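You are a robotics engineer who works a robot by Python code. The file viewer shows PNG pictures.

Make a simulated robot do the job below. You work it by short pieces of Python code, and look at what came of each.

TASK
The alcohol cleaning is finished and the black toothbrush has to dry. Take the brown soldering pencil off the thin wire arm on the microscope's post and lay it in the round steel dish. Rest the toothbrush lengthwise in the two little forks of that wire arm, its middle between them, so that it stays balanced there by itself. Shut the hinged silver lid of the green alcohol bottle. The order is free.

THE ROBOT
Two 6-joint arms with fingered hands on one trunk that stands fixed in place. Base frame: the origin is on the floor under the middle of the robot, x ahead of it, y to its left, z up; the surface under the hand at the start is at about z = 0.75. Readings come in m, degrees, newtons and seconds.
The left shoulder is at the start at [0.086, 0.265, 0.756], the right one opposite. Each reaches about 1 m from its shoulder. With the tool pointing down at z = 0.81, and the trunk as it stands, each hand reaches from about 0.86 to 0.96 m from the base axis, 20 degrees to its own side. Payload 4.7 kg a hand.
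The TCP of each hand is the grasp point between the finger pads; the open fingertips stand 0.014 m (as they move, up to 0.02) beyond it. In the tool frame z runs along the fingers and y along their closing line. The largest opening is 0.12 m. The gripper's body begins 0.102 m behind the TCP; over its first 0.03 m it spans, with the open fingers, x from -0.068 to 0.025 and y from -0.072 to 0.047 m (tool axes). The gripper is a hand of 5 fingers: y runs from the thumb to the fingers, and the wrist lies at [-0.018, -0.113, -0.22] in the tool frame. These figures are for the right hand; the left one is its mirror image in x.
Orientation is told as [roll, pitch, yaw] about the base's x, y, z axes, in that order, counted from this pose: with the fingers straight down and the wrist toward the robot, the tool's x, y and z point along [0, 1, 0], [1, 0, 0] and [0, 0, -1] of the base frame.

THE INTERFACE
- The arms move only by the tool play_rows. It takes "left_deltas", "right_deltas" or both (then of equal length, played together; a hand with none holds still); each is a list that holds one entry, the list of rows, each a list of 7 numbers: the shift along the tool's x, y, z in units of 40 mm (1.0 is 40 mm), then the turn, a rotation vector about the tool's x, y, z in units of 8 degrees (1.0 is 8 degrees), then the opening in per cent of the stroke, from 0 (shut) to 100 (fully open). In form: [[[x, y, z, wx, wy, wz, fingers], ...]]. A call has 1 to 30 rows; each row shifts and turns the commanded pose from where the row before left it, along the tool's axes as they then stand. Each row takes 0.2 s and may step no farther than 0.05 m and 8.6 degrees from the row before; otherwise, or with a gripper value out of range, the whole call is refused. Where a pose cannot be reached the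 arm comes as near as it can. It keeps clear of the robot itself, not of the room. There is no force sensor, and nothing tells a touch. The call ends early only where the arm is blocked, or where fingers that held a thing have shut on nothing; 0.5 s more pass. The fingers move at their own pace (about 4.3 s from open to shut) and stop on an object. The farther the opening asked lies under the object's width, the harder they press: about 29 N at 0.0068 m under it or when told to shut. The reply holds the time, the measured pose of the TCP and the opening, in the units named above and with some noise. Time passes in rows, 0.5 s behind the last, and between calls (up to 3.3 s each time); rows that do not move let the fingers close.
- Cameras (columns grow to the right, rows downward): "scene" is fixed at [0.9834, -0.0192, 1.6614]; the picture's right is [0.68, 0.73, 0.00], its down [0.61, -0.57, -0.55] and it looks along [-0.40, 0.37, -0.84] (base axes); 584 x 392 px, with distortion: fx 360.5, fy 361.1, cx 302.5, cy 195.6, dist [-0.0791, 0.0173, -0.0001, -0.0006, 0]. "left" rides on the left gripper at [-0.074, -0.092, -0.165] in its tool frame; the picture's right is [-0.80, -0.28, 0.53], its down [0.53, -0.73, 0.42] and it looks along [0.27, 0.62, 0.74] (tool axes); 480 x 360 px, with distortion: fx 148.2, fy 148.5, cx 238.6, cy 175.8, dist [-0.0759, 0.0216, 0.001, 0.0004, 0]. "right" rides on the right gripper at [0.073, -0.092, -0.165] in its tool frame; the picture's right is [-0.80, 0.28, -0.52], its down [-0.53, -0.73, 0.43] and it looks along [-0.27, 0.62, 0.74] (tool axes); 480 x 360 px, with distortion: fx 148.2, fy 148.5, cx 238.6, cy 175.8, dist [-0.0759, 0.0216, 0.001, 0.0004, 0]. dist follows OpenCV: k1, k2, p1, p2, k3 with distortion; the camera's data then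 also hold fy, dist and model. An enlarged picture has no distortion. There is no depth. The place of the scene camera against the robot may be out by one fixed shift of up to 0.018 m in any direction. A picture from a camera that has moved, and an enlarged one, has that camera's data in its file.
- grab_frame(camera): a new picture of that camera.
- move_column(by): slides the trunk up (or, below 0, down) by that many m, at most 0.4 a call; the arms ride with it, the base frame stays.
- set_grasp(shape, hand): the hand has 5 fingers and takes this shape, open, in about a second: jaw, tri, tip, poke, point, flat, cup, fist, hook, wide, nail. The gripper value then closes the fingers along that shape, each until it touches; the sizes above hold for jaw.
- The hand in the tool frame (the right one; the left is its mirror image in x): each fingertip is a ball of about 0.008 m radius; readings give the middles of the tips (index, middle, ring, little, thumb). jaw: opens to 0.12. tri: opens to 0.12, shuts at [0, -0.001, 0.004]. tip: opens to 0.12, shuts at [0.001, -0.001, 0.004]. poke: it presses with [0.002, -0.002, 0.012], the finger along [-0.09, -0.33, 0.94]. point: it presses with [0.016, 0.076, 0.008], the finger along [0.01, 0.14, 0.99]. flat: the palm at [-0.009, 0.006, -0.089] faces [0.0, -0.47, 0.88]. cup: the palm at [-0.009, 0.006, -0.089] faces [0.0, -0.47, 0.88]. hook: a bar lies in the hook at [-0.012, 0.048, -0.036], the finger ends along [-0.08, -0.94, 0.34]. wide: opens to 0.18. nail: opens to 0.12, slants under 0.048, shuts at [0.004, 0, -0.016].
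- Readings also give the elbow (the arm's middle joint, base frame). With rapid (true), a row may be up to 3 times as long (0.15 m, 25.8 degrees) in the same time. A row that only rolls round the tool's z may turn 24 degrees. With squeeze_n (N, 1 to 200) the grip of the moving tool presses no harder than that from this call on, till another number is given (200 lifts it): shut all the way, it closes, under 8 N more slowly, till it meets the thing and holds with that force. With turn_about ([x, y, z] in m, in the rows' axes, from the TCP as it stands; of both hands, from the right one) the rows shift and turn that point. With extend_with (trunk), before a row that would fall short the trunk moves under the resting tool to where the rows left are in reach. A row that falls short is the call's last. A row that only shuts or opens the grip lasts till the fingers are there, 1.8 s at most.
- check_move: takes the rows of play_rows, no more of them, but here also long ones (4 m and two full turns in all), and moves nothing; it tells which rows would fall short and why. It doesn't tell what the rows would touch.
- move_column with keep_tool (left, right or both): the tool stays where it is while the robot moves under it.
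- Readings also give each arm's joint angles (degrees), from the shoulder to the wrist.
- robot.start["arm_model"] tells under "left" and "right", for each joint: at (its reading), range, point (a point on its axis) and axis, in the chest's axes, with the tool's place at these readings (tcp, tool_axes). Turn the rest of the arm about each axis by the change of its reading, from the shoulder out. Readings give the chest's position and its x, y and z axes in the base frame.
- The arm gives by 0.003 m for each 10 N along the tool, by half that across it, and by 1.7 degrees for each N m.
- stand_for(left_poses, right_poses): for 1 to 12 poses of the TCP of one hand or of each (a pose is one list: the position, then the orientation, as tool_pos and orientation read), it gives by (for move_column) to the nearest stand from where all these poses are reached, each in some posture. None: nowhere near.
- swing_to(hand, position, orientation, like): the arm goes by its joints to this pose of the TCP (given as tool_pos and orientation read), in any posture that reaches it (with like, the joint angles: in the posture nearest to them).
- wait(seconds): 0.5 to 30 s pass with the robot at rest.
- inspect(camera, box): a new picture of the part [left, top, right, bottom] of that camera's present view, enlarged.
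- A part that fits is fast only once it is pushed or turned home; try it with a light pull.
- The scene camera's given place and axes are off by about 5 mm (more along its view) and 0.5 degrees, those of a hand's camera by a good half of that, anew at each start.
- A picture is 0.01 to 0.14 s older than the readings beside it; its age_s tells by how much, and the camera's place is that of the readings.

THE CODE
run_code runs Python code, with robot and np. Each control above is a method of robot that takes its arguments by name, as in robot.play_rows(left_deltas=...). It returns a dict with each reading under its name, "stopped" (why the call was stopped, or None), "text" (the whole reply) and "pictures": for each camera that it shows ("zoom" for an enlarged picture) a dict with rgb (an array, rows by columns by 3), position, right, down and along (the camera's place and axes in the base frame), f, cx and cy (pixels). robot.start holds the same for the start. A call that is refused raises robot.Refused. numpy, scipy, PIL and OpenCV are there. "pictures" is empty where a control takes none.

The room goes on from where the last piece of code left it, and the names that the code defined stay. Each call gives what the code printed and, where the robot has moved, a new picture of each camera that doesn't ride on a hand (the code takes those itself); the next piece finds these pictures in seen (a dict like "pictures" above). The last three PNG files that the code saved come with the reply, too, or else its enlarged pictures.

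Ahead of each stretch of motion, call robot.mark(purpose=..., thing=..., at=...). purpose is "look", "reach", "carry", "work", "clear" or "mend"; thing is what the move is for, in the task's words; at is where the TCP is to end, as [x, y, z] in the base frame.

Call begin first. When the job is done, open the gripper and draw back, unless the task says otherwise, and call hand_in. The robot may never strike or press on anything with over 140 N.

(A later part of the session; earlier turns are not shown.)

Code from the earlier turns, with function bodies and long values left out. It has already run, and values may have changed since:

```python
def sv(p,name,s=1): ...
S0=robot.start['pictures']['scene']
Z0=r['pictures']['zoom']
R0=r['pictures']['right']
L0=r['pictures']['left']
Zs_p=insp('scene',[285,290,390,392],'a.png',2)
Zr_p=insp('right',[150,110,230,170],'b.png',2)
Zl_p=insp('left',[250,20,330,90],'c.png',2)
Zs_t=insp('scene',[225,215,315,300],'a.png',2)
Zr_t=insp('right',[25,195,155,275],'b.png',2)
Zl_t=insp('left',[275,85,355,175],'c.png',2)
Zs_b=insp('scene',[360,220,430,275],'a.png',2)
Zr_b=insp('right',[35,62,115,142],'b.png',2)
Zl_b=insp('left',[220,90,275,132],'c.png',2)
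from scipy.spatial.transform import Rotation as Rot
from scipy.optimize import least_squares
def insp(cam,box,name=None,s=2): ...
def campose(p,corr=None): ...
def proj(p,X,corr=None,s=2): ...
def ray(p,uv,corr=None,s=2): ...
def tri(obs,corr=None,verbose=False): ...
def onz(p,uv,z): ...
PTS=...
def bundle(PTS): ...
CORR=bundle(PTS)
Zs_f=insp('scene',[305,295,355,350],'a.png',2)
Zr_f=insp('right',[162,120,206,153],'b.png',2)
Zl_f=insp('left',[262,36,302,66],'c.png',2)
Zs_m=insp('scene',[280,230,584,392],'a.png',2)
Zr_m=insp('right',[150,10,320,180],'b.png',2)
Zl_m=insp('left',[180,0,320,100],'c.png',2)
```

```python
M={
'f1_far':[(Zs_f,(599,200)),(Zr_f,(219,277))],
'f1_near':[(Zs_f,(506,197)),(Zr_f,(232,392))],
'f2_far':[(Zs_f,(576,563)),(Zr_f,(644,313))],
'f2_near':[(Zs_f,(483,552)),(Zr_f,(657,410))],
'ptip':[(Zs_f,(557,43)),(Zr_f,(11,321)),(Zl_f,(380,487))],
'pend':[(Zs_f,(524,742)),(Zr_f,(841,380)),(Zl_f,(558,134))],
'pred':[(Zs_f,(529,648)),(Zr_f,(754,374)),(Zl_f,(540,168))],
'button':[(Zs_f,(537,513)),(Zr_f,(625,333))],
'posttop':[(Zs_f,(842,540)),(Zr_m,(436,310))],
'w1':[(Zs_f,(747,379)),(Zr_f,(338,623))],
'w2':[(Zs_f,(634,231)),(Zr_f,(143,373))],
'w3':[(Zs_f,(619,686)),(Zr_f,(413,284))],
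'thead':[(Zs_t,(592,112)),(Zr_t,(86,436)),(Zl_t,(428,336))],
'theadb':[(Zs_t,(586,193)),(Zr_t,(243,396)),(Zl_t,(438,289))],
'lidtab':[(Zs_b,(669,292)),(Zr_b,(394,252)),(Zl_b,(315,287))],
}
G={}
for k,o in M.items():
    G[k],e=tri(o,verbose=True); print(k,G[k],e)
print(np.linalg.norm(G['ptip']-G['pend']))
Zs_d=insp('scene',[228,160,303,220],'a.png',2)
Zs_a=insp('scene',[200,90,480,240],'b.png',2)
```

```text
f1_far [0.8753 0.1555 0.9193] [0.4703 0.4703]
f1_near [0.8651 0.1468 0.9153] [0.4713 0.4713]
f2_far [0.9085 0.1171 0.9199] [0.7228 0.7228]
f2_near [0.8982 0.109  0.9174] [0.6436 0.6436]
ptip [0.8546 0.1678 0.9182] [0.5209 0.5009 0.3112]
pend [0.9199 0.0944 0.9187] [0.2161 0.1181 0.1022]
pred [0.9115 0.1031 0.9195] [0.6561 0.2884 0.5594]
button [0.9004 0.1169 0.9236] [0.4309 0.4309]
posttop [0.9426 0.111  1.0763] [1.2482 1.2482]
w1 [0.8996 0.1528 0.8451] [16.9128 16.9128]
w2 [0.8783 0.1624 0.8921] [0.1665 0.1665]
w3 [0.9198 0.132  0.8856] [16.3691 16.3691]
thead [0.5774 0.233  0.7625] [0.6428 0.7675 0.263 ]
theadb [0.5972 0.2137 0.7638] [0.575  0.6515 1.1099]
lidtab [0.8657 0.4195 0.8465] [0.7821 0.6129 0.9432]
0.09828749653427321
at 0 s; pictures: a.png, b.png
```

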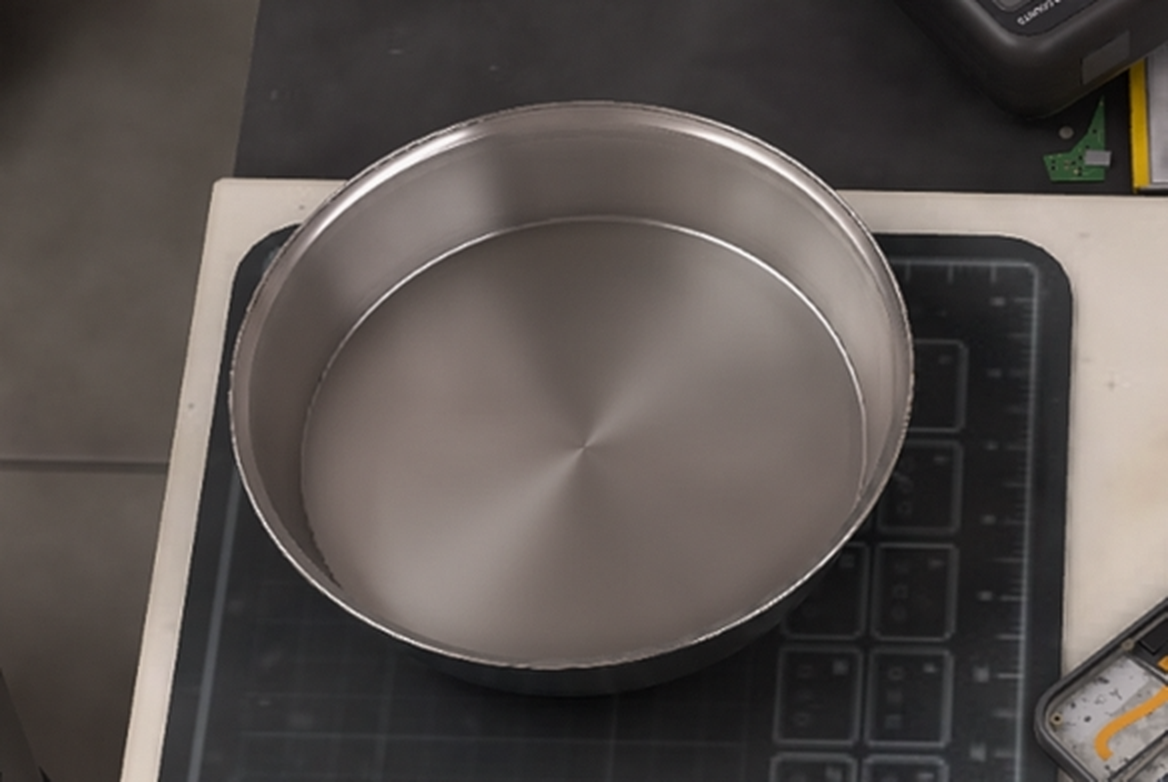

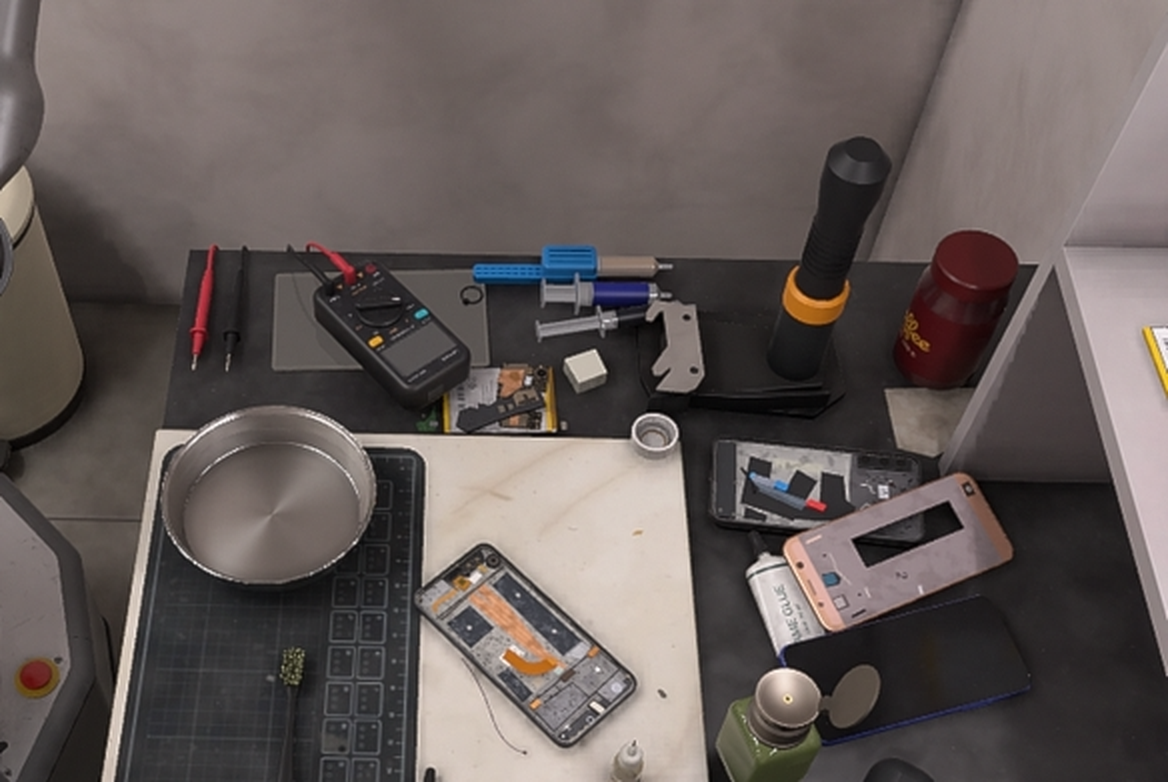

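```python
def fitcircle(obs,c0,r0,n0=None,free_n=False):
    def un(v):
        if free_n:
            az,el=v[4],v[5]; return np.array([np.cos(az)*np.cos(el),np.sin(az)*np.cos(el),np.sin(el)])
        return np.array([0,0,1.])
    def f(v):
        c=v[:3]; n=un(v); r=[]
        a=np.cross(n,[1,0.3,0.1]);a/=np.linalg.norm(a);b=np.cross(n,a)
        t=np.linspace(0,2*np.pi,3000); C=c+v[3]*(np.outer(np.cos(t),a)+np.outer(np.sin(t),b))
        for p,uvs in obs:
            for uv in uvs:
                o,d=ray(p,uv); X=o+d*((c-o)@n)/(d@n); r.append((np.linalg.norm(X-c)-v[3])*1000*np.sqrt(abs(d@n)))
        return np.array(r)
    v0=np.r_[c0,r0,n0] if free_n else np.r_[c0,r0]
    s=least_squares(f,v0,x_scale=0.01); return s.x[:3],s.x[3],un(s.x),np.abs(s.fun).max()
print('dish floor centre',tri([(Zs_d,(585,449)),(Zl_t,(426,523))],verbose=True))
print('dish rim',fitcircle([(Zs_d,[(231,400),(580,100),(914,370),(570,667),(345,181),(836,190),(340,603),(800,583)]),(Zl_t,[(236,515),(470,341),(625,455),(400,641)])],[.5,.28,.79],.07))
print('dish floor',fitcircle([(Zs_d,[(302,455),(590,217),(865,440),(400,285),(780,275)]),(Zl_t,[(280,540),(450,405),(593,500)])],[.5,.28,.755],.06))
cup=fitcircle([(Zs_b,[(415,260),(520,171),(638,275),(535,370)]),(Zr_b,[(258,310),(335,270),(482,345),(405,383)]),(Zl_b,[(316,340),(405,254),(432,280),(345,363)])],[.845,.408,.84],.018); print('cup',cup)
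lid=fitcircle([(Zs_b,[(667,310),(790,158),(835,215),(710,374),(705,215),(795,315)]),(Zr_b,[(264,125),(325,78),(495,215),(435,262),(430,120),(320,215)]),(Zl_b,[(191,235),(250,168),(326,250),(268,318)])],[.875,.425,.86],.018,[np.radians(210),np.radians(35)],True); print('lid',lid, np.degrees(np.arctan2(lid[2][1],lid[2][0])),np.degrees(np.arccos(lid[2][2])))
print('bottle base', tri([(Zs_b,(372,620)),(Zr_b,(615,610))],verbose=True), tri([(Zs_b,(279,438)),(Zr_b,(440,640)),(Zl_b,(588,567))],verbose=True))
print('tab base', tri([(Zs_b,(627,317)),(Zr_b,(420,284))],verbose=True), tri([(Zs_b,(638,269)),(Zr_b,(371,271))],verbose=True))
print('tab top', tri([(Zs_b,(651,309)),(Zr_b,(418,259))],verbose=True), tri([(Zs_b,(660,262)),(Zr_b,(366,244))],verbose=True))
print('tab back', tri([(Zs_b,(665,322)),(Zr_b,(428,262))],verbose=True), tri([(Zs_b,(645,331)),(Zr_b,(430,286))],verbose=True))
tail=onz(Zs_t,(549,703),0.755)
for v,(a,b) in {690:(532,566),650:(529,576),600:(531,582),550:(536,587),500:(541,591),450:(547,594),400:(556,595),350:(566,594),300:(574,594),250:(579,597),200:(577,606),150:(567,614)}.items():
    A=onz(Zs_t,(a,v),0.756);B=onz(Zs_t,(b,v),0.756); print(v,(A+B)/2,round(np.linalg.norm((A+B)/2-tail),4),round(np.linalg.norm(A-B),4))
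for v,(a,b) in {150:(515,593),250:(518,578),400:(511,571),600:(503,561)}.items():
    A=onz(Zs_f,(a,v),0.919);B=onz(Zs_f,(b,v),0.919); print('pencil',v,(A+B)/2,np.linalg.norm(A-B))
def enh(p,name,g=0.5,s=2,lo=10,hi=120):
    a=np.clip((np.asarray(p['rgb']).astype(float)-lo)/(hi-lo),0,1)**g*255; sv({'rgb':a},name,s)
Zs_t2=insp('scene',[245,245,290,297]); enh(Zs_t2,'a.png',1)
Zr_t2=insp('right',[80,205,150,245]); enh(Zr_t2,'b.png',1)
Zl_t2=insp('left',[295,90,335,130]); enh(Zl_t2,'c.png',1,hi=70)
```

```text
dish floor centre (array([0.4839, 0.2923, 0.7634]), array([0.0351, 0.0351]))
dish rim (array([0.4836, 0.2928, 0.7939]), np.float64(0.07577685822526081), array([0., 0., 1.]), np.float64(0.7620078562426724))
dish floor (array([0.4841, 0.2922, 0.7651]), np.float64(0.06365587514686917), array([0., 0., 1.]), np.float64(0.27088631481972963))
cup (array([0.8452, 0.4082, 0.8409]), np.float64(0.01967988670909094), array([0., 0., 1.]), np.float64(0.31441128062437934))
lid (array([0.8747, 0.4253, 0.8627]), np.float64(0.02058032831953283), array([-0.7728, -0.4242,  0.4721]), np.float64(0.683216677484514)) -151.2373884878493 61.829058162071156
bottle base (array([0.8557, 0.3807, 0.7425]), array([0.1232, 0.1232])) (array([0.8178, 0.3976, 0.742 ]), array([0.9677, 1.2514, 0.4373]))
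tab base (array([0.8636, 0.4133, 0.8423]), array([0.1324, 0.1324])) (array([0.8591, 0.4219, 0.8418]), array([0.3168, 0.3168]))
tab top (array([0.8664, 0.4144, 0.8482]), array([0.1263, 0.1263])) (array([0.8617, 0.4228, 0.8482]), array([0.0706, 0.0706]))
tab back (array([0.8692, 0.4157, 0.8452]), array([0.0072, 0.0072])) (array([0.867 , 0.4153, 0.8387]), array([0.0184, 0.0184]))
690 [0.7038 0.108  0.756 ] 0.0035 0.0095
650 [0.6958 0.1161 0.756 ] 0.0148 0.0132
600 [0.6854 0.1263 0.756 ] 0.0292 0.0144
550 [0.6751 0.1368 0.756 ] 0.044 0.0145
500 [0.6646 0.1474 0.756 ] 0.0589 0.0144
450 [0.6538 0.1582 0.756 ] 0.0742 0.0136
400 [0.643  0.1693 0.756 ] 0.0897 0.0114
350 [0.6318 0.1805 0.756 ] 0.1055 0.0083
300 [0.6204 0.1918 0.756 ] 0.1216 0.006
250 [0.6087 0.2033 0.756 ] 0.1379 0.0054
200 [0.5968 0.2149 0.756 ] 0.1546 0.0088
150 [0.5836 0.2257 0.756 ] 0.1715 0.0144
pencil 150 [0.8657 0.1555 0.919 ] 0.01147008449547095
pencil 250 [0.8753 0.1445 0.919 ] 0.008728484431449596
pencil 400 [0.8894 0.1288 0.919 ] 0.008590236900074098
pencil 600 [0.9076 0.1085 0.919 ] 0.008132157559271517
at 0 s; pictures: a.png, b.png, c.png
```

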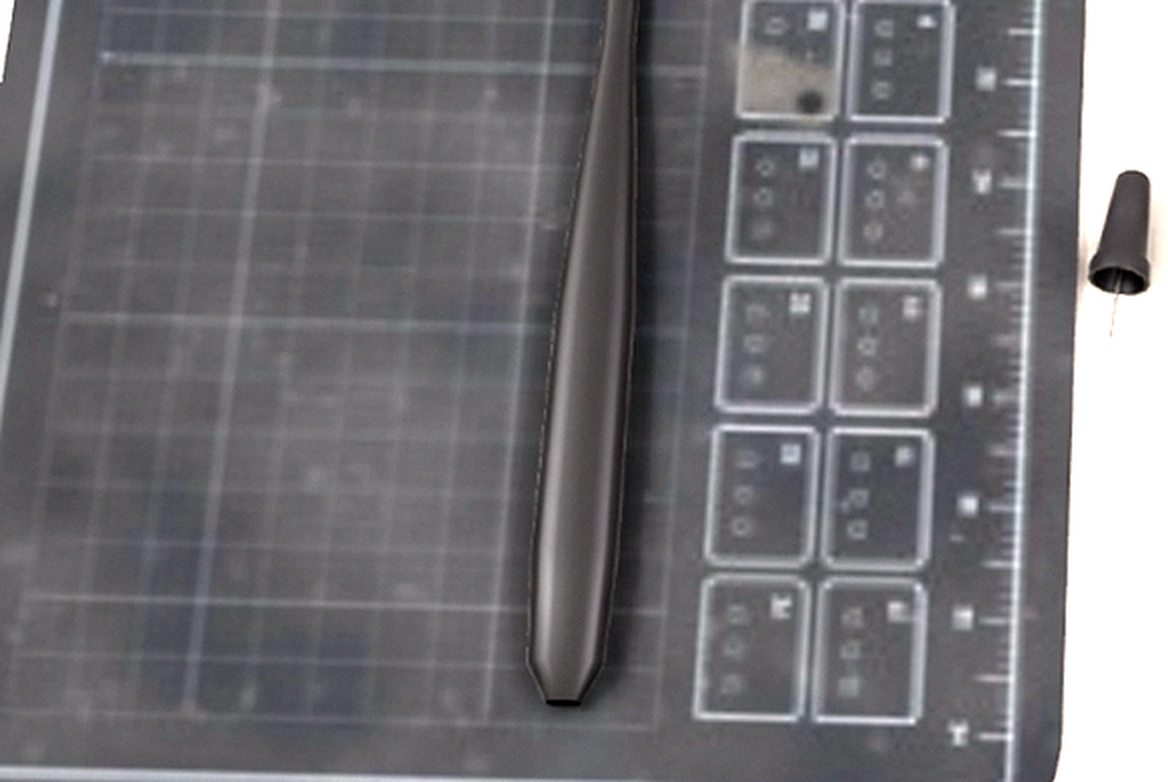

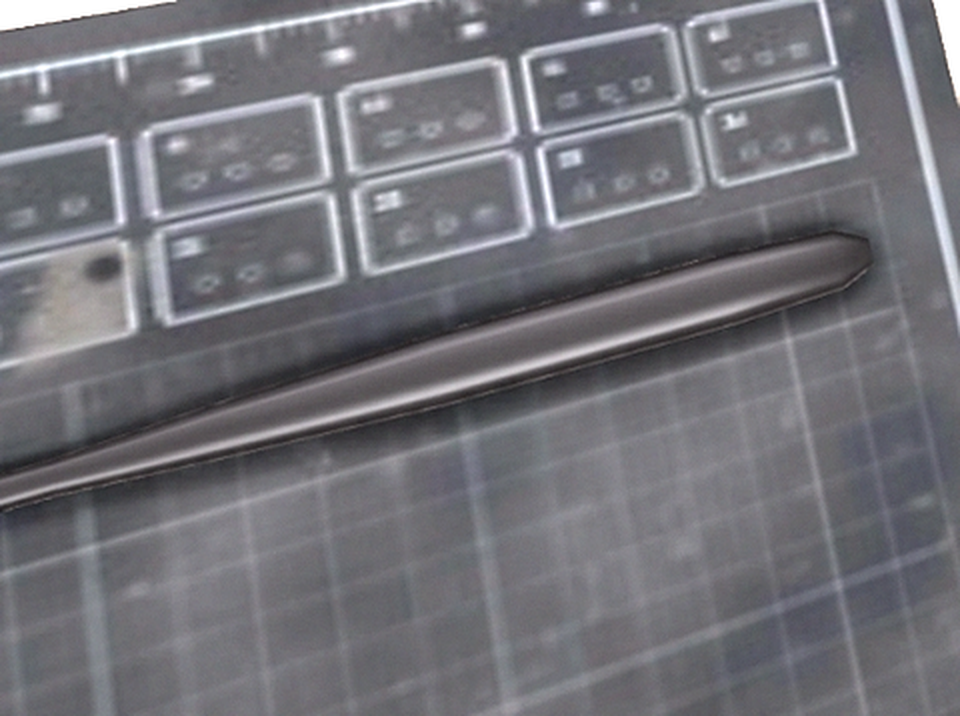

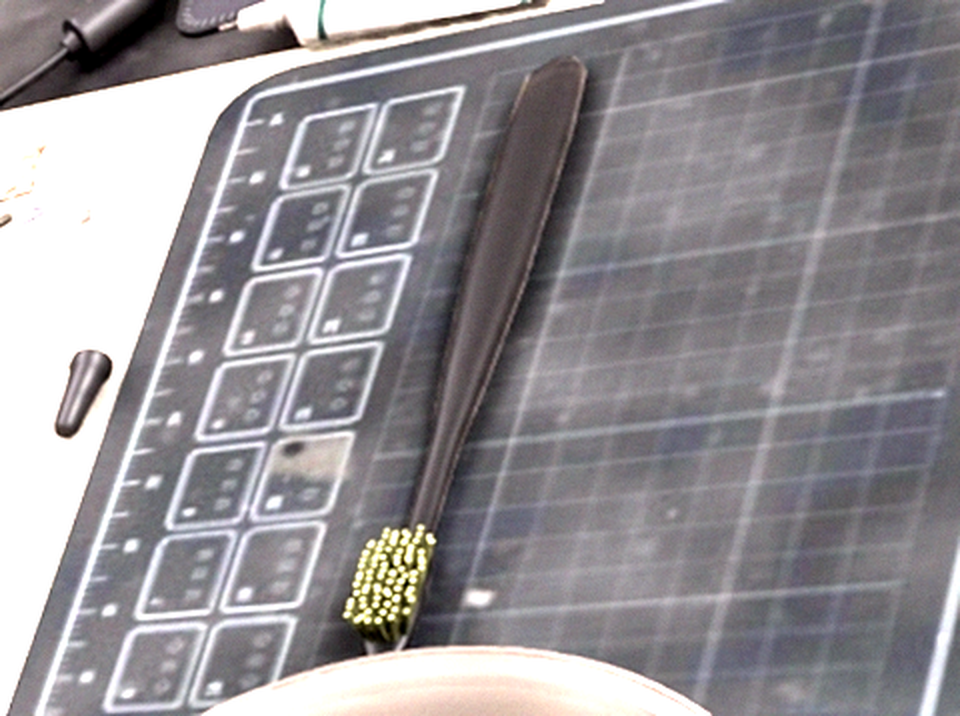

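```python
print('cab corner',tri([(Zs_m,(986,718)),(Zr_m,(330,135))],verbose=True), tri([(Zr_m,(330,135)),(Zl_m,(300,337))],verbose=True))
print('brass',tri([(Zs_m,(1080,577)),(Zr_m,(240,25)),(Zl_m,(218,376))],verbose=True))
zsh=tri([(Zr_m,(330,135)),(Zl_m,(300,337))])[2]
print('shelf edge',onz(Zs_m,(712,0),zsh),onz(Zs_m,(920,780),zsh))
print('torch base',onz(Zs_a,(797,362),0.742),'jar',onz(Zs_a,(935,360),0.742))
print('desk corners',onz(Zs_a,(190,251),0.742),onz(Zs_a,(1035,265),0.742))
poses=[[0.887,0.132,0.92,0,0,42],[0.887,0.132,0.98,0,0,42],[0.484,0.292,0.76,0,0,42],[0.484,0.292,0.86,0,0,42],[0.65,0.162,0.745,0,0,45],[0.90,0.44,0.88,0,0,29],[0.84,0.405,0.85,0,0,29]]
print(robot.stand_for(left_poses=poses)['text'])
for p in poses: print(p,robot.stand_for(left_poses=[p])['text'])
AM=robot.start['arm_model']
R00=np.array([[0,1,0],[1,0,0],[0,0,-1.]]).T
def Rm(o): return Rot.from_euler('xyz',o,degrees=True).as_matrix()@R00
def ori(R): return Rot.from_matrix(R@R00.T).as_euler('xyz',degrees=True)
def fk(side,q,chest):
    m=AM[side]; R=np.eye(3); t=np.zeros(3); pts=[]
    for i in range(7):
        a=np.array(m['axis'][i]); p=np.array(m['point'][i]); pts.append(R@p+t+chest)
        if np.linalg.norm(a)<.5: continue
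        Ri=Rot.from_rotvec(a/np.linalg.norm(a)*np.radians(q[i]-m['at'][i])).as_matrix()
        t=R@(p-Ri@p)+t; R=R@Ri
    return R@np.array(m['tcp'])+t+chest, R@np.array(m['tool_axes']).T, np.array(pts)
def ik(side,P,R,q0,chest):
    idx=[0,1,3,4,5,6]; rg=np.array(AM[side]['range'])[idx]
    def f(v):
        q=np.zeros(7); q[idx]=v; p,Rr,_=fk(side,q,chest)
        return np.r_[(p-P)*1000,Rot.from_matrix(Rr@R.T).as_rotvec()*300]
    s=least_squares(f,np.clip(np.array(q0)[idx],rg[:,0]+.1,rg[:,1]-.1),bounds=(rg[:,0],rg[:,1])); q=np.zeros(7); q[idx]=s.x
    return q,np.linalg.norm(s.fun)
for dz in (0,0.1,0.2,0.3,0.4):
    ch=np.array([0.0016,0.0012,0.749+dz]); q=np.array(AM['left']['at']); print('dz',dz)
    P0=fk('left',q,ch)[0]; o0=np.zeros(3)
    for p in poses:
        for s in np.linspace(0,1,8)[1:]:
            q,e=ik('left',P0+(np.array(p[:3])-P0)*s,Rm(o0+(np.array(p[3:])-o0)*s),q,ch)
        P0=np.array(p[:3]);o0=np.array(p[3:])
        print('  ',p,q.round(0),round(e,1),'elbow',fk('left',q,ch)[2][3].round(2))
```

```text
cab corner (array([1.2231, 0.2927, 0.9995]), array([2.0037, 2.0037])) (array([1.2399, 0.297 , 0.9915]), array([1.0065, 1.0065]))
brass (array([1.2189, 0.3715, 1.0164]), array([0.6243, 1.1684, 0.8408]))
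shelf edge [0.9332 0.5433 0.9915] [1.2173 0.2551 0.9915]
torch base [0.6456 0.696  0.742 ] jar [0.7193 0.7773 0.742 ]
desk corners [0.2219 0.4196 0.742 ] [0.7157 0.9207 0.742 ]
by: None
[0.887, 0.132, 0.92, 0, 0, 42] by: None
[0.887, 0.132, 0.98, 0, 0, 42] by: None
[0.484, 0.292, 0.76, 0, 0, 42] by: 0.4
[0.484, 0.292, 0.86, 0, 0, 42] by: 0.5
[0.65, 0.162, 0.745, 0, 0, 45] by: None
[0.9, 0.44, 0.88, 0, 0, 29] by: None
[0.84, 0.405, 0.85, 0, 0, 29] by: 0.3
dz 0
   [0.887, 0.132, 0.92, 0, 0, 42] [ -4. 147.   0. 113. 118.  -9.  71.] 434.3 elbow [0.12 0.5  1.11]
   [0.887, 0.132, 0.98, 0, 0, 42] [ -1. 147.   0. 111. 130. -11.  60.] 443.1 elbow [0.1  0.5  1.11]
   [0.484, 0.292, 0.76, 0, 0, 42] [ 11. 147.   0. 139. 100. -43.  98.] 116.9 elbow [0.05 0.5  1.11]
   [0.484, 0.292, 0.86, 0, 0, 42] [ 21. 147.   0. 130. 116. -51.  82.] 127.4 elbow [0.01 0.5  1.1 ]
   [0.65, 0.162, 0.745, 0, 0, 45] [ -1. 147.   0. 133.  84. -22. 112.] 278.4 elbow [0.11 0.5  1.11]
   [0.9, 0.44, 0.88, 0, 0, 29] [-21. 147.   0.  89. 160. -13.  10.] 275.9 elbow [0.19 0.51 1.08]
   [0.84, 0.405, 0.85, 0, 0, 29] [-17. 147.   0.  97. 140. -14.  31.] 242.2 elbow [0.17 0.5  1.09]
dz 0.1
   [0.887, 0.132, 0.92, 0, 0, 42] [ -9. 147.   0. 117.  77.  -6. 111.] 426.5 elbow [0.14 0.5  1.2 ]
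   [0.887, 0.132, 0.98, 0, 0, 42] [ -6. 147.   0. 115. 106.  -7.  83.] 430.1 elbow [0.13 0.5  1.2 ]
   [0.484, 0.292, 0.76, 0, 0, 42] [ -3. 147.   0. 144.  76. -36. 119.] 119.4 elbow [0.11 0.5  1.21]
   [0.484, 0.292, 0.86, 0, 0, 42] [ 11. 147.   0. 139. 100. -43.  98.] 116.9 elbow [0.05 0.5  1.21]
   [0.65, 0.162, 0.745, 0, 0, 45] [-12. 147.   0. 137.  52. -20. 141.] 284.4 elbow [0.15 0.5  1.2 ]
   [0.9, 0.44, 0.88, 0, 0, 29] [-26. 147.   0.  94. 164.  -6.   5.] 268.8 elbow [0.21 0.51 1.17]
   [0.84, 0.405, 0.85, 0, 0, 29] [-24. 147.   0. 101. 124.  -6.  46.] 237.5 elbow [0.2  0.51 1.18]
dz 0.2
   [0.887, 0.132, 0.92, 0, 0, 42] [-16. 147.   0. 120.  21.  -7. 166.] 427.8 elbow [0.17 0.5  1.29]
   [0.887, 0.132, 0.98, 0, 0, 42] [-12. 147.   0. 118.  52.  -6. 136.] 425.9 elbow [0.15 0.5  1.3 ]
   [0.484, 0.292, 0.76, 0, 0, 42] [-21. 147.   0. 144.  48. -32. 142.] 136.5 elbow [0.19 0.51 1.28]
   [0.484, 0.292, 0.86, 0, 0, 42] [ -3. 147.   0. 144.  76. -36. 119.] 119.4 elbow [0.11 0.5  1.31]
   [0.65, 0.162, 0.745, 0, 0, 45] [-23. 147.   0. 139.  22. -23. 167.] 301.3 elbow [0.2  0.51 1.28]
   [0.9, 0.44, 0.88, 0, 0, 29] [-33. 147.   0.  97.  80.   2.  89.] 272.9 elbow [0.23 0.52 1.25]
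   [0.84, 0.405, 0.85, 0, 0, 29] [-32. 147.   0. 104. 164.   3.   5.] 244.5 elbow [0.23 0.51 1.26]
dz 0.3
   [0.887, 0.132, 0.92, 0, 0, 42] [-21. 147.   0. 122.  13. -10. 172.] 438.9 elbow [0.19 0.51 1.38]
   [0.887, 0.132, 0.98, 0, 0, 42] [-18. 147.   0. 121.  14.  -9. 172.] 430.9 elbow [0.18 0.51 1.39]
   [0.484, 0.292, 0.76, 0, 0, 42] [-39. 147.   0. 144.  15. -36. 167.] 163.4 elbow [0.25 0.52 1.34]
   [0.484, 0.292, 0.86, 0, 0, 42] [-21. 147.   0. 144.  48. -32. 142.] 136.5 elbow [0.19 0.51 1.38]
   [0.65, 0.162, 0.745, 0, 0, 45] [-32. 147.   0. 139.  12. -25. 172.] 329.7 elbow [0.23 0.51 1.36]
   [0.9, 0.44, 0.88, 0, 0, 29] [-37. 147.   0. 102.  -4.  -6. 172.] 290.5 elbow [0.24 0.52 1.34]
   [0.84, 0.405, 0.85, 0, 0, 29] [-37. 147.   0. 108.  -4. -10. 172.] 264.3 elbow [0.25 0.52 1.34]
dz 0.4
   [0.887, 0.132, 0.92, 0, 0, 42] [-26. 147.   0. 124.  11. -13. 172.] 460.6 elbow [0.21 0.51 1.47]
   [0.887, 0.132, 0.98, 0, 0, 42] [-23. 147.   0. 123.  12. -11. 172.] 446.3 elbow [0.2  0.51 1.48]
   [0.484, 0.292, 0.76, 0, 0, 42] [-50. 147.   0. 144.   3. -42. 172.] 204.0 elbow [0.28 0.53 1.4 ]
   [0.484, 0.292, 0.86, 0, 0, 42] [-39. 147.   0. 144.  15. -36. 167.] 163.4 elbow [0.25 0.52 1.44]
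   [0.65, 0.162, 0.745, 0, 0, 45] [-39. 147.   0. 138.   8. -27. 172.] 370.9 elbow [0.25 0.52 1.44]
   [0.9, 0.44, 0.88, 0, 0, 29] [-42. 147.   0. 105.  -6. -12. 172.] 320.6 elbow [0.26 0.52 1.43]
   [0.84, 0.405, 0.85, 0, 0, 29] [-42. 147.   0. 111.  -7. -15. 172.] 298.0 elbow [0.26 0.52 1.43]
at 0 s; pictures: scene
```

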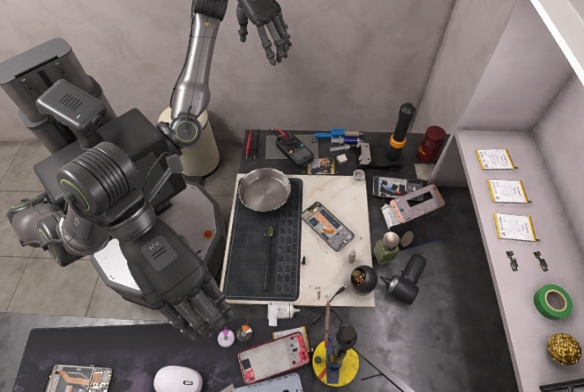

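```python
import time
def rv(a,t):
    K=np.array([[0,-a[2],a[1]],[a[2],0,-a[0]],[-a[1],a[0],0]]); return np.eye(3)+np.sin(t)*K+(1-np.cos(t))*K@K
_A={s:[np.array(a)/max(np.linalg.norm(a),1e-9) for a in AM[s]['axis']] for s in AM}
_P={s:np.array(AM[s]['point']) for s in AM}
def fk(side,q,chest,jac=False):
    m=AM[side]; R=np.eye(3); t=np.zeros(3); pts=[];axs=[]
    for i in range(7):
        a=_A[side][i]; p=_P[side][i]; pts.append(R@p+t+chest); axs.append(R@a)
        if i==2: continue
        Ri=rv(a,np.radians(q[i]-m['at'][i])); t=R@(p-Ri@p)+t; R=R@Ri
    P=R@np.array(m['tcp'])+t+chest; Rt=R@np.array(m['tool_axes']).T; pts=np.array(pts)
    if jac:
        axs=np.array(axs); return P,Rt,np.vstack([np.cross(axs,P-pts).T,axs.T])
    return P,Rt,pts
def ik(side,P,R,q0,chest,n=40):
    rg=np.array(AM[side]['range']); q=np.array(q0,float); W=np.array([1,1,1,.3,.3,.3])
    for it in range(n):
        p,Rr,J=fk(side,q,chest,True); e=np.r_[P-p,Rot.from_matrix(R@Rr.T).as_rotvec()]*W
        if np.linalg.norm(e)<2e-4: break
        J=J*W[:,None]; dq=np.degrees(J.T@np.linalg.solve(J@J.T+(1e-5+0.05*e@e)*np.eye(6),e))
        dq*=min(1,25/np.abs(dq).max()); q=np.clip(q+dq,rg[:,0],rg[:,1])
    return q,np.linalg.norm(e)*1000
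def Rt(yaw,al=0,be=0):
    # al: fingers swing forward (about tool x); be: turn about tool y
    return Rm([0,0,yaw])@rv([1,0,0],np.radians(-al))@rv([0,1,0],np.radians(be))
print(Rt(0,20,0)[:,2],Rt(0,0,20)[:,2])
F=np.array([0.887,0.132,0.922]); D=np.array([0.484,0.292,0.775]); T=np.array([0.65,0.162,0.75]); B=np.array([0.90,0.44,0.88])
t0=time.time()
for side,seed in (('right',AM['right']['at']),('left',[90,0,0,40,0,-80,0])):
  for dz in (0.1,0.25,0.4):
    ch=np.array([0.0016,0.0012,0.749+dz])
    print(side,dz)
    for al in (0,10,20,30):
        s=''
        for be in (-30,-15,0,15,30):
            s+=' | '+''.join(n if ik(side,P,Rt(42,al,be),seed,ch)[1]<1 else '.' for n,P in zip('FDTB',(F,D,T,B)))
        print('  al',al,s)
print(time.time()-t0)
```

```text
[ 0.342   0.     -0.9397] [ 0.      0.342  -0.9397]
right 0.1
  al 0  | .... | .... | ..T. | ..T. | ..T.
  al 10  | F... | .... | ..T. | ..T. | ..T.
  al 20  | F... | F... | F... | ..T. | ..T.
  al 30  | F... | F... | F... | F.T. | ..T.
right 0.25
  al 0  | .... | .... | .... | ..T. | ..T.
  al 10  | F... | F... | F... | ..T. | ..T.
  al 20  | F... | F... | F... | F.T. | ..T.
  al 30  | F... | F... | F... | F... | ..T.
right 0.4
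  al 0  | F... | .... | .... | ..T. | ..T.
  al 10  | F... | F... | F... | ..T. | ..T.
  al 20  | F... | F... | F... | F... | ..T.
  al 30  | F... | F... | F... | F... | ..T.
left 0.1
  al 0  | F..B | F..B | ...B | .... | ....
  al 10  | F..B | F..B | F..B | ...B | ....
  al 20  | F.TB | F.TB | F.TB | ..TB | .DT.
  al 30  | F.TB | F..B | F..B | F..B | ...B
left 0.25
  al 0  | F.TB | F..B | F..B | .... | ....
  al 10  | F.TB | F.TB | F.TB | ..TB | .DT.
  al 20  | F.TB | F..B | F..B | F..B | ...B
  al 30  | F..B | F..B | F..B | F..B | ...B
left 0.4
  al 0  | FDTB | FDTB | FDTB | .DT. | .DT.
  al 10  | FDTB | FDTB | FDTB | .DTB | ..T.
  al 20  | FDTB | FD.B | F..B | F..B | ...B
  al 30  | FD.B | FD.B | F..B | F..B | ...B
2.361332416534424
at 0 s; pictures: none, as the robot has not moved
```

```python
seedL=[90,0,0,40,0,-80,0]
for dz in (0.3,0.35,0.4,0.45,0.5):
    ch=np.array([0.0016,0.0012,0.749+dz]); print(dz)
    for n,P,yaw in zip('FDTB',(F,D,T,B),(42,30,45,29)):
        s=n
        for al in (0,10,20):
            q,e=ik('left',P,Rt(yaw,al,0),seedL,ch); s+=f'  al{al} {q[[0,1,3,4,5,6]].round(0)} {e:.0f}'
        print(s)
for n,P,yaw in zip('FTB',(F,T,B),(42,45,29)):
    for al in (0,10,20):
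        for be in (-15,0,15):
            print(n,al,be,robot.stand_for(left_poses=[list(P)+list(ori(Rt(yaw,al,be)))])['text'],robot.stand_for(right_poses=[list(P)+list(ori(Rt(yaw,al,be)))])['text'])
```

```text
0.3
F  al0 [ 82.   4.  41. -16. -98.  53.] 0  al10 [ 77.   0.  51. -28. -97.  52.] 0  al20 [ 72.  -3.  58. -39. -93.  50.] 0
D  al0 [  27.    5.  144.  -25. -115.   13.] 156  al10 [  20.   -3.  144.  -33. -115.    7.] 40  al20 [  12.  -13.  144.  -38. -102.    0.] 55
T  al0 [  38.  -14.  106.  -44. -114.   33.] 0  al10 [  33.  -21.  108.  -56. -101.   30.] 0  al20 [ 27. -23. 109. -67. -85.  30.] 49
B  al0 [ 68.  29.  48.   8. -85.  25.] 0  al10 [ 61.  28.  62.   3. -83.  28.] 0  al20 [ 55.  27.  71.  -3. -78.  31.] 0
0.35
F  al0 [ 77.   2.  43. -18. -96.  54.] 0  al10 [ 72.  -1.  52. -29. -94.  53.] 0  al20 [ 68.  -5.  58. -41. -90.  53.] 0
D  al0 [  18.    3.  143.  -22. -115.   17.] 81  al10 [  11.   -6.  144.  -31. -110.    9.] 10  al20 [  2. -16. 144. -35. -89.   4.] 19
T  al0 [  33.  -15.  104.  -44. -107.   36.] 0  al10 [ 28. -22. 105. -56. -94.  34.] 0  al20 [ 22. -23. 105. -66. -79.  35.] 52
B  al0 [ 65.  28.  48.   7. -81.  26.] 0  al10 [ 58.  27.  61.   2. -79.  29.] 0  al20 [ 52.  25.  70.  -5. -73.  32.] 0
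0.4
F  al0 [ 74.   1.  43. -19. -92.  56.] 0  al10 [ 69.  -2.  51. -31. -90.  55.] 0  al20 [ 64.  -6.  56. -43. -86.  55.] 0
D  al0 [  10.   -0.  138.  -21. -114.   18.] 0  al10 [  3.  -9. 141. -29. -98.  12.] 0  al20 [ -5. -17. 141. -32. -77.   8.] 0
T  al0 [  29.  -16.  100.  -43. -101.   39.] 0  al10 [ 24. -22. 101. -55. -88.  39.] 0  al20 [ 19. -23. 101. -67. -74.  41.] 46
B  al0 [ 62.  27.  46.   6. -76.  27.] 0  al10 [ 54.  25.  59.   0. -74.  30.] 0  al20 [ 49.  24.  68.  -7. -68.  34.] 0
0.45
F  al0 [ 71.  -0.  41. -21. -88.  58.] 0  al10 [ 65.  -4.  49. -33. -86.  58.] 0  al20 [ 61.  -7.  53. -45. -82.  59.] 0
D  al0 [   4.   -3.  134.  -21. -103.   20.] 0  al10 [ -3. -10. 135. -28. -87.  15.] 0  al20 [-10. -17. 134. -32. -67.  12.] 0
T  al0 [ 25. -16.  96. -43. -94.  43.] 0  al10 [ 20. -21.  96. -55. -82.  44.] 0  al20 [ 16. -23.  95. -67. -70.  48.] 34
B  al0 [ 59.  25.  43.   5. -71.  28.] 0  al10 [ 52.  24.  56.  -1. -68.  32.] 0  al20 [ 46.  22.  65.  -9. -63.  35.] 0
0.5
F  al0 [ 69.  -1.  36. -22. -82.  60.] 0  al10 [ 63.  -4.  44. -34. -81.  61.] 0  al20 [ 59.  -8.  49. -47. -77.  64.] 0
D  al0 [ -1.  -4. 128. -21. -93.  21.] 0  al10 [ -7. -10. 129. -27. -77.  18.] 0  al20 [-14. -16. 128. -32. -58.  17.] 0
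T  al0 [ 22. -16.  90. -42. -87.  47.] 0  al10 [ 18. -20.  90. -55. -76.  49.] 0  al20 [ 14. -23.  88. -68. -66.  55.] 15
B  al0 [ 58.  24.  38.   4. -64.  28.] 0  al10 [ 50.  22.  52.  -3. -62.  33.] 0  al20 [ 45.  21.  60. -12. -56.  38.] 0
F 0 -15 by: 0.3 by: None
F 0 0 by: None by: None
F 0 15 by: None by: None
F 10 -15 by: 0.3 by: None
F 10 0 by: 0.3 by: None
F 10 15 by: None by: None
F 20 -15 by: 0.3 by: 0.3
F 20 0 by: 0.3 by: None
F 20 15 by: None by: None
T 0 -15 by: None by: None
T 0 0 by: None by: -0.1
T 0 15 by: None by: 0.1
T 10 -15 by: None by: None
T 10 0 by: None by: -0.1
T 10 15 by: None by: 0.0
T 20 -15 by: None by: -0.2
T 20 0 by: None by: -0.1
T 20 15 by: None by: 0.0
B 0 -15 by: 0.3 by: None
B 0 0 by: None by: None
B 0 15 by: None by: None
B 10 -15 by: 0.3 by: None
B 10 0 by: 0.3 by: None
B 10 15 by: 0.3 by: None
B 20 -15 by: 0.2 by: None
B 20 0 by: 0.3 by: None
B 20 15 by: 0.2 by: None
at 0 s; pictures: scene
```

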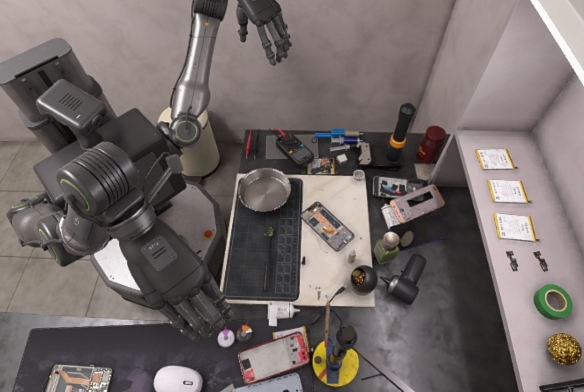

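```python
def rows_from(P0,R0,poses):
    rows=[];P=np.array(P0,float);R=R0
    for (p,r,g) in poses:
        d=R.T@(np.array(p)-P)/0.04; w=np.degrees(Rot.from_matrix(R.T@r).as_rotvec())/8
        rows.append([float(x) for x in (*d,*w,g)]); P=np.array(p,float);R=r
    return rows
PL0=np.array(robot.start['left_tool_pos']);RL0=Rm(robot.start['left_orientation'])
PR0=np.array(robot.start['right_tool_pos']);RR0=Rm(robot.start['right_orientation'])
for n,P,yaw in zip('FTBD',(F,T,B,D),(42,45,29,30)):
    r=robot.check_move(left_deltas=[rows_from(PL0,RL0,[(P,Rt(yaw),100)])]); print(n,r['text'])
for yaw in (0,15,25,30,35,40,45):
    print(yaw,[robot.stand_for(left_poses=[list(T)+list(ori(Rt(yaw,al,0)))])['text'] for al in (-20,-10,-5,0,5)])
for al in (2,4,6,8):
    print(al,robot.stand_for(left_poses=[list(F)+list(ori(Rt(42,al,0)))])['text'])
ch=np.array([0.0016,0.0012,0.749])
for q4 in (2,10,20,30,43,50,60):
    pts=fk('left',[70,0,0,q4,0,-90,50],ch)[2]; print(q4,np.linalg.norm(pts[5]-pts[1]))
```

```text
F left hand would fall short: row 1 (row 1: joint 2 at its end (1 is at the shoulder); short by 0.655 m and 38.0 degrees; the last pose is in reach with the trunk moved by 0.15 m; with extend_with the robot looks for a place from which the rows are in reach)
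left fingertips at the last pose, as now bent (base frame): [[0.94, 0.171, 0.919], [0.927, 0.186, 0.918], [0.914, 0.201, 0.923], [0.901, 0.213, 0.945], [0.834, 0.084, 0.92]]
T left hand would fall short: row 1 (row 1: joint 2 at its end (1 is at the shoulder); short by 0.476 m and 37.0 degrees; no clear posture reaches the last pose from here; with extend_with the robot looks for a place from which the rows are in reach)
left fingertips at the last pose, as now bent (base frame): [[0.702, 0.204, 0.747], [0.687, 0.218, 0.746], [0.674, 0.233, 0.751], [0.66, 0.244, 0.773], [0.6, 0.112, 0.747]]
B left hand would fall short: row 1 (row 1: joint 2 at its end (1 is at the shoulder); short by 0.513 m and 23.0 degrees; the last pose is in reach with the trunk moved by 0.1 m; with extend_with the robot looks for a place from which the rows are in reach)
left fingertips at the last pose, as now bent (base frame): [[0.961, 0.465, 0.877], [0.952, 0.483, 0.876], [0.943, 0.501, 0.881], [0.932, 0.516, 0.903], [0.838, 0.405, 0.878]]
D left hand would fall short: row 1 (row 1: joint 2 at its end (1 is at the shoulder); short by 0.213 m and 16.0 degrees; the last pose is in reach with the trunk moved by 0.4 m; with extend_with the robot looks for a place from which the rows are in reach)
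left fingertips at the last pose, as now bent (base frame): [[0.545, 0.319, 0.771], [0.535, 0.336, 0.77], [0.526, 0.354, 0.775], [0.515, 0.368, 0.797], [0.423, 0.256, 0.772]]
0 ['by: 0.4', 'by: 0.4', 'by: 0.3', 'by: 0.3', 'by: 0.3']
15 ['by: 0.4', 'by: 0.4', 'by: 0.4', 'by: 0.3', 'by: 0.3']
25 ['by: 0.4', 'by: 0.4', 'by: 0.4', 'by: 0.3', 'by: None']
30 ['by: 0.4', 'by: 0.4', 'by: None', 'by: 0.3', 'by: None']
35 ['by: 0.5', 'by: 0.4', 'by: None', 'by: None', 'by: None']
40 ['by: 0.5', 'by: 0.4', 'by: None', 'by: None', 'by: None']
45 ['by: 0.5', 'by: 0.4', 'by: None', 'by: None', 'by: None']
2 by: None
4 by: None
6 by: None
8 by: 0.4
2 0.754104311796552
10 0.7559205915470121
20 0.7531046109524809
30 0.7446603490673726
43 0.7253856486482507
50 0.7112033782789127
60 0.6864611908801578
at 0 s; pictures: scene
```

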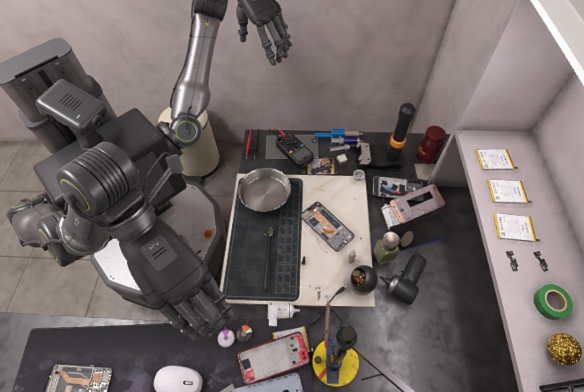

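```python
import re
def cm(side,P,R):
    P0,R0=(PL0,RL0) if side=='left' else (PR0,RR0)
    t=robot.check_move(**{side+'_deltas':[rows_from(P0,R0,[(P,R,100)])]})['text'].split('\n')[0]
    return t[t.find('degrees;')+8:].replace('with extend_with the robot looks for a place from which the rows are in reach','') if 'short' in t else t
for al,be in ((-10,0),(-8,0),(-6,0),(-4,0),(-2,0),(0,0),(0,-10),(0,10),(-5,-10),(-5,10)):
    R=Rt(45,al,be)
    print(al,be,cm('left',T,R),[ik('left',T,R,seedL,np.array([0.0016,0.0012,0.749+dz]))[0][[0,1,3,5]].round(0) for dz in (0.3,0.35,0.4,0.6,0.7)])
for al,be in ((0,0),(10,0),(15,0),(20,0),(20,10),(25,15),(30,20)):
    R=Rt(42,al,be); print('right F',al,be,cm('right',F,R))
for yaw,al,be in ((45,0,0),(90,0,0),(90,20,0),(70,10,10),(110,0,0)):
    R=Rt(yaw,al,be); print('right D',yaw,al,be,cm('right',D,R))
print(cm('right',T,Rt(45)))
```

```text
-10 0  the last pose is in reach with the trunk moved by 0.4 m; ) [array([  42.,   -7.,  103., -115.]), array([  37.,   -8.,  101., -115.]), array([  33.,   -9.,   98., -111.]), array([ 24., -10.,  75., -82.]), array([ 26.,  -8.,  54., -66.])]
-8 0  the last pose is in reach with the trunk moved by 0.7 m; ) [array([  41.,   -8.,  104., -115.]), array([  36.,  -10.,  102., -115.]), array([  32.,  -11.,   98., -109.]), array([ 23., -11.,  75., -81.]), array([ 25.,  -9.,  54., -65.])]
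-6 0  the last pose is in reach with the trunk moved by 0.35 m; ) [array([  40.,  -10.,  105., -115.]), array([  35.,  -11.,  102., -114.]), array([  31.,  -12.,   99., -107.]), array([ 22., -11.,  76., -79.]), array([ 25.,  -9.,  55., -64.])]
-4 0  no clear posture reaches the last pose from here; ) [array([  40.,  -11.,  105., -115.]), array([  35.,  -12.,  103., -112.]), array([  30.,  -13.,   99., -105.]), array([ 22., -12.,  76., -78.]), array([ 24., -10.,  55., -63.])]
-2 0  no clear posture reaches the last pose from here; ) [array([  39.,  -12.,  106., -115.]), array([  34.,  -14.,  103., -110.]), array([  29.,  -14.,  100., -103.]), array([ 21., -13.,  76., -76.]), array([ 24., -11.,  55., -62.])]
0 0  no clear posture reaches the last pose from here; ) [array([  38.,  -14.,  106., -114.]), array([  33.,  -15.,  104., -107.]), array([  29.,  -16.,  100., -101.]), array([ 20., -14.,  76., -74.]), array([ 23., -11.,  55., -61.])]
0 -10  no clear posture reaches the last pose from here; ) [array([  34.,  -13.,  113., -111.]), array([  29.,  -14.,  110., -103.]), array([ 24., -15., 106., -96.]), array([ 15., -13.,  82., -67.]), array([ 18., -11.,  62., -53.])]
0 10  no clear posture reaches the last pose from here; ) [array([  41.,  -14.,   99., -115.]), array([  37.,  -16.,   96., -110.]), array([  33.,  -16.,   93., -104.]), array([ 26., -14.,  68., -80.]), array([ 30., -12.,  43., -67.])]
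-5 -10  no clear posture reaches the last pose from here; ) [array([  36.,   -9.,  111., -115.]), array([  31.,  -10.,  109., -109.]), array([  27.,  -12.,  105., -102.]), array([ 17., -11.,  82., -72.]), array([ 19.,  -9.,  62., -56.])]
-5 10  the last pose is in reach with the trunk moved by 0.7 m; ) [array([  43.,  -11.,   98., -115.]), array([  39.,  -13.,   95., -115.]), array([  35.,  -13.,   92., -109.]), array([ 27., -12.,  67., -84.]), array([ 31., -10.,  43., -68.])]
right F 0 0  no clear posture reaches the last pose from here; )
right F 10 0  the last pose is in reach with the trunk moved by 0.25 m; )
right F 15 0  the last pose is in reach with the trunk moved by 0.15 m; )
right F 20 0  the last pose is in reach with the trunk moved by 0.1 m; )
right F 20 10  the last pose is in reach with the trunk moved by 0.15 m; )
right F 25 15  the last pose is in reach with the trunk moved by 0.1 m; )
right F 30 20  the last pose is in reach with the trunk moved by 0.1 m; )
right D 45 0 0  no clear posture reaches the last pose from here; )
right D 90 0 0  no clear posture reaches the last pose from here; )
right D 90 20 0  no clear posture reaches the last pose from here; )
right D 70 10 10  no clear posture reaches the last pose from here; )
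right D 110 0 0  no clear posture reaches the last pose from here; )
 the last pose is in reach with the trunk moved by -0.1 m; )
at 0 s; pictures: scene
```

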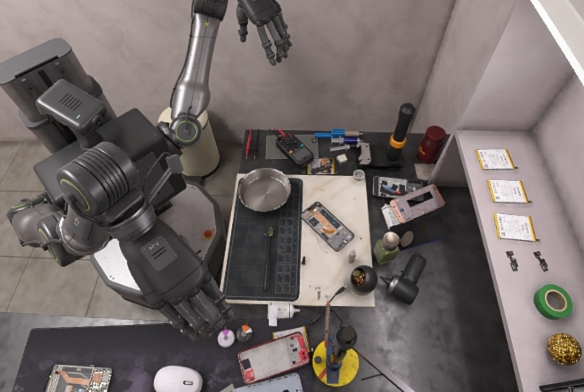

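```python
print('wall foot',onz(Zs_a,(80,298),0),onz(Zs_a,(175,305),0))
print('left cam floor corner',onz(L0,(432,554),0),onz(L0,(630,712),0),onz(L0,(445,505),0))
Zs_w=insp('scene',[0,0,300,200],'a.png',2)
Zs_w2=insp('scene',[330,0,584,170],'b.png',2)
ch=np.array([0.0016,0.0012,1.149])
q0=np.array(AM['left']['at'])
for tgt,R in (([0.82,0.2,1.08],Rt(42,5,-10)),([0.6,0.35,1.2],Rt(20,5,-10))):
    q1,e=ik('left',np.array(tgt),R,seedL,ch); print(q1,e)
    A=fk('left',q0,ch)[0]; d=np.array(tgt)-A; d/=np.linalg.norm(d)
    for s in np.linspace(0,1,11):
        P,Rr,pts=fk('left',q0+(q1-q0)*s,ch); print(round(s,1),P.round(2),ori(Rr).round(0),'elb',pts[3].round(2),'wr',pts[5].round(2),'dev',np.linalg.norm(np.cross(P-A,d)).round(2))
```

```text
wall foot [-0.4341  0.6031  0.    ] [-0.3266  0.6972  0.    ]
left cam floor corner [0.3657 1.3926 0.    ] [-0.2012  0.8043  0.    ] [0.5354 1.2683 0.    ]
[  68.7991    9.3851    0.       81.5839  -14.1609 -114.2054   46.983 ] 0.0011540495699905425
0.0 [0.26 0.48 1.46] [ 0. -0.  0.] elb [-0.07  0.55  1.44] wr [0.15 0.49 1.68] dev 0.0
0.1 [0.32 0.55 1.43] [-1. -2.  4.] elb [-0.01  0.61  1.4 ] wr [0.2  0.56 1.65] dev 0.09
0.2 [0.39 0.6  1.38] [-2. -3.  8.] elb [0.06 0.65 1.34] wr [0.26 0.61 1.6 ] dev 0.17
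0.3 [0.47 0.63 1.33] [-4. -4. 13.] elb [0.14 0.67 1.29] wr [0.34 0.63 1.54] dev 0.23
0.4 [0.55 0.63 1.28] [-6. -4. 17.] elb [0.22 0.67 1.23] wr [0.41 0.63 1.49] dev 0.27
0.5 [0.63 0.61 1.23] [-7. -4. 22.] elb [0.3  0.64 1.18] wr [0.49 0.6  1.44] dev 0.29
0.6 [0.7  0.56 1.18] [-8. -4. 26.] elb [0.37 0.59 1.13] wr [0.56 0.55 1.39] dev 0.28
0.7 [0.76 0.49 1.14] [-9. -3. 31.] elb [0.43 0.52 1.09] wr [0.62 0.48 1.35] dev 0.24
0.8 [0.8  0.41 1.11] [-9. -3. 35.] elb [0.47 0.44 1.06] wr [0.67 0.38 1.32] dev 0.18
0.9 [0.82 0.31 1.09] [-10.  -4.  38.] elb [0.49 0.34 1.04] wr [0.69 0.27 1.3 ] dev 0.1
1.0 [0.82 0.2  1.08] [-10.  -5.  42.] elb [0.5  0.24 1.03] wr [0.68 0.15 1.28] dev 0.0
[  66.3061   51.1932    0.      119.1943   56.6609 -115.       61.9582] 119.67192599486968
0.0 [0.26 0.48 1.46] [ 0. -0.  0.] elb [-0.07  0.55  1.44] wr [0.15 0.49 1.68] dev 0.0
0.1 [0.3  0.51 1.43] [-1.  1.  2.] elb [-0.03  0.59  1.41] wr [0.19 0.53 1.65] dev 0.04
0.2 [0.33 0.53 1.39] [-2.  2.  3.] elb [0.02 0.63 1.38] wr [0.23 0.55 1.61] dev 0.08
0.3 [0.37 0.53 1.36] [-2.  2.  4.] elb [0.06 0.65 1.34] wr [0.27 0.55 1.58] dev 0.1
0.4 [0.42 0.53 1.32] [-3.  1.  5.] elb [0.12 0.67 1.3 ] wr [0.31 0.55 1.55] dev 0.11
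0.5 [0.46 0.52 1.3 ] [-4. -0.  6.] elb [0.17 0.67 1.27] wr [0.34 0.54 1.51] dev 0.11
0.6 [0.5  0.49 1.27] [-5. -3.  7.] elb [0.23 0.66 1.23] wr [0.38 0.51 1.49] dev 0.1
0.7 [0.54 0.46 1.26] [-8. -6.  8.] elb [0.28 0.64 1.2 ] wr [0.4  0.48 1.46] dev 0.08
0.8 [0.58 0.41 1.25] [-11.  -9.   9.] elb [0.34 0.61 1.17] wr [0.43 0.45 1.44] dev 0.05
0.9 [0.61 0.36 1.25] [-16. -13.  11.] elb [0.39 0.57 1.15] wr [0.44 0.4  1.42] dev 0.04
1.0 [0.63 0.3  1.25] [-21. -16.  13.] elb [0.43 0.52 1.13] wr [0.45 0.36 1.41] dev 0.07
at 0 s; pictures: a.png, b.png
```

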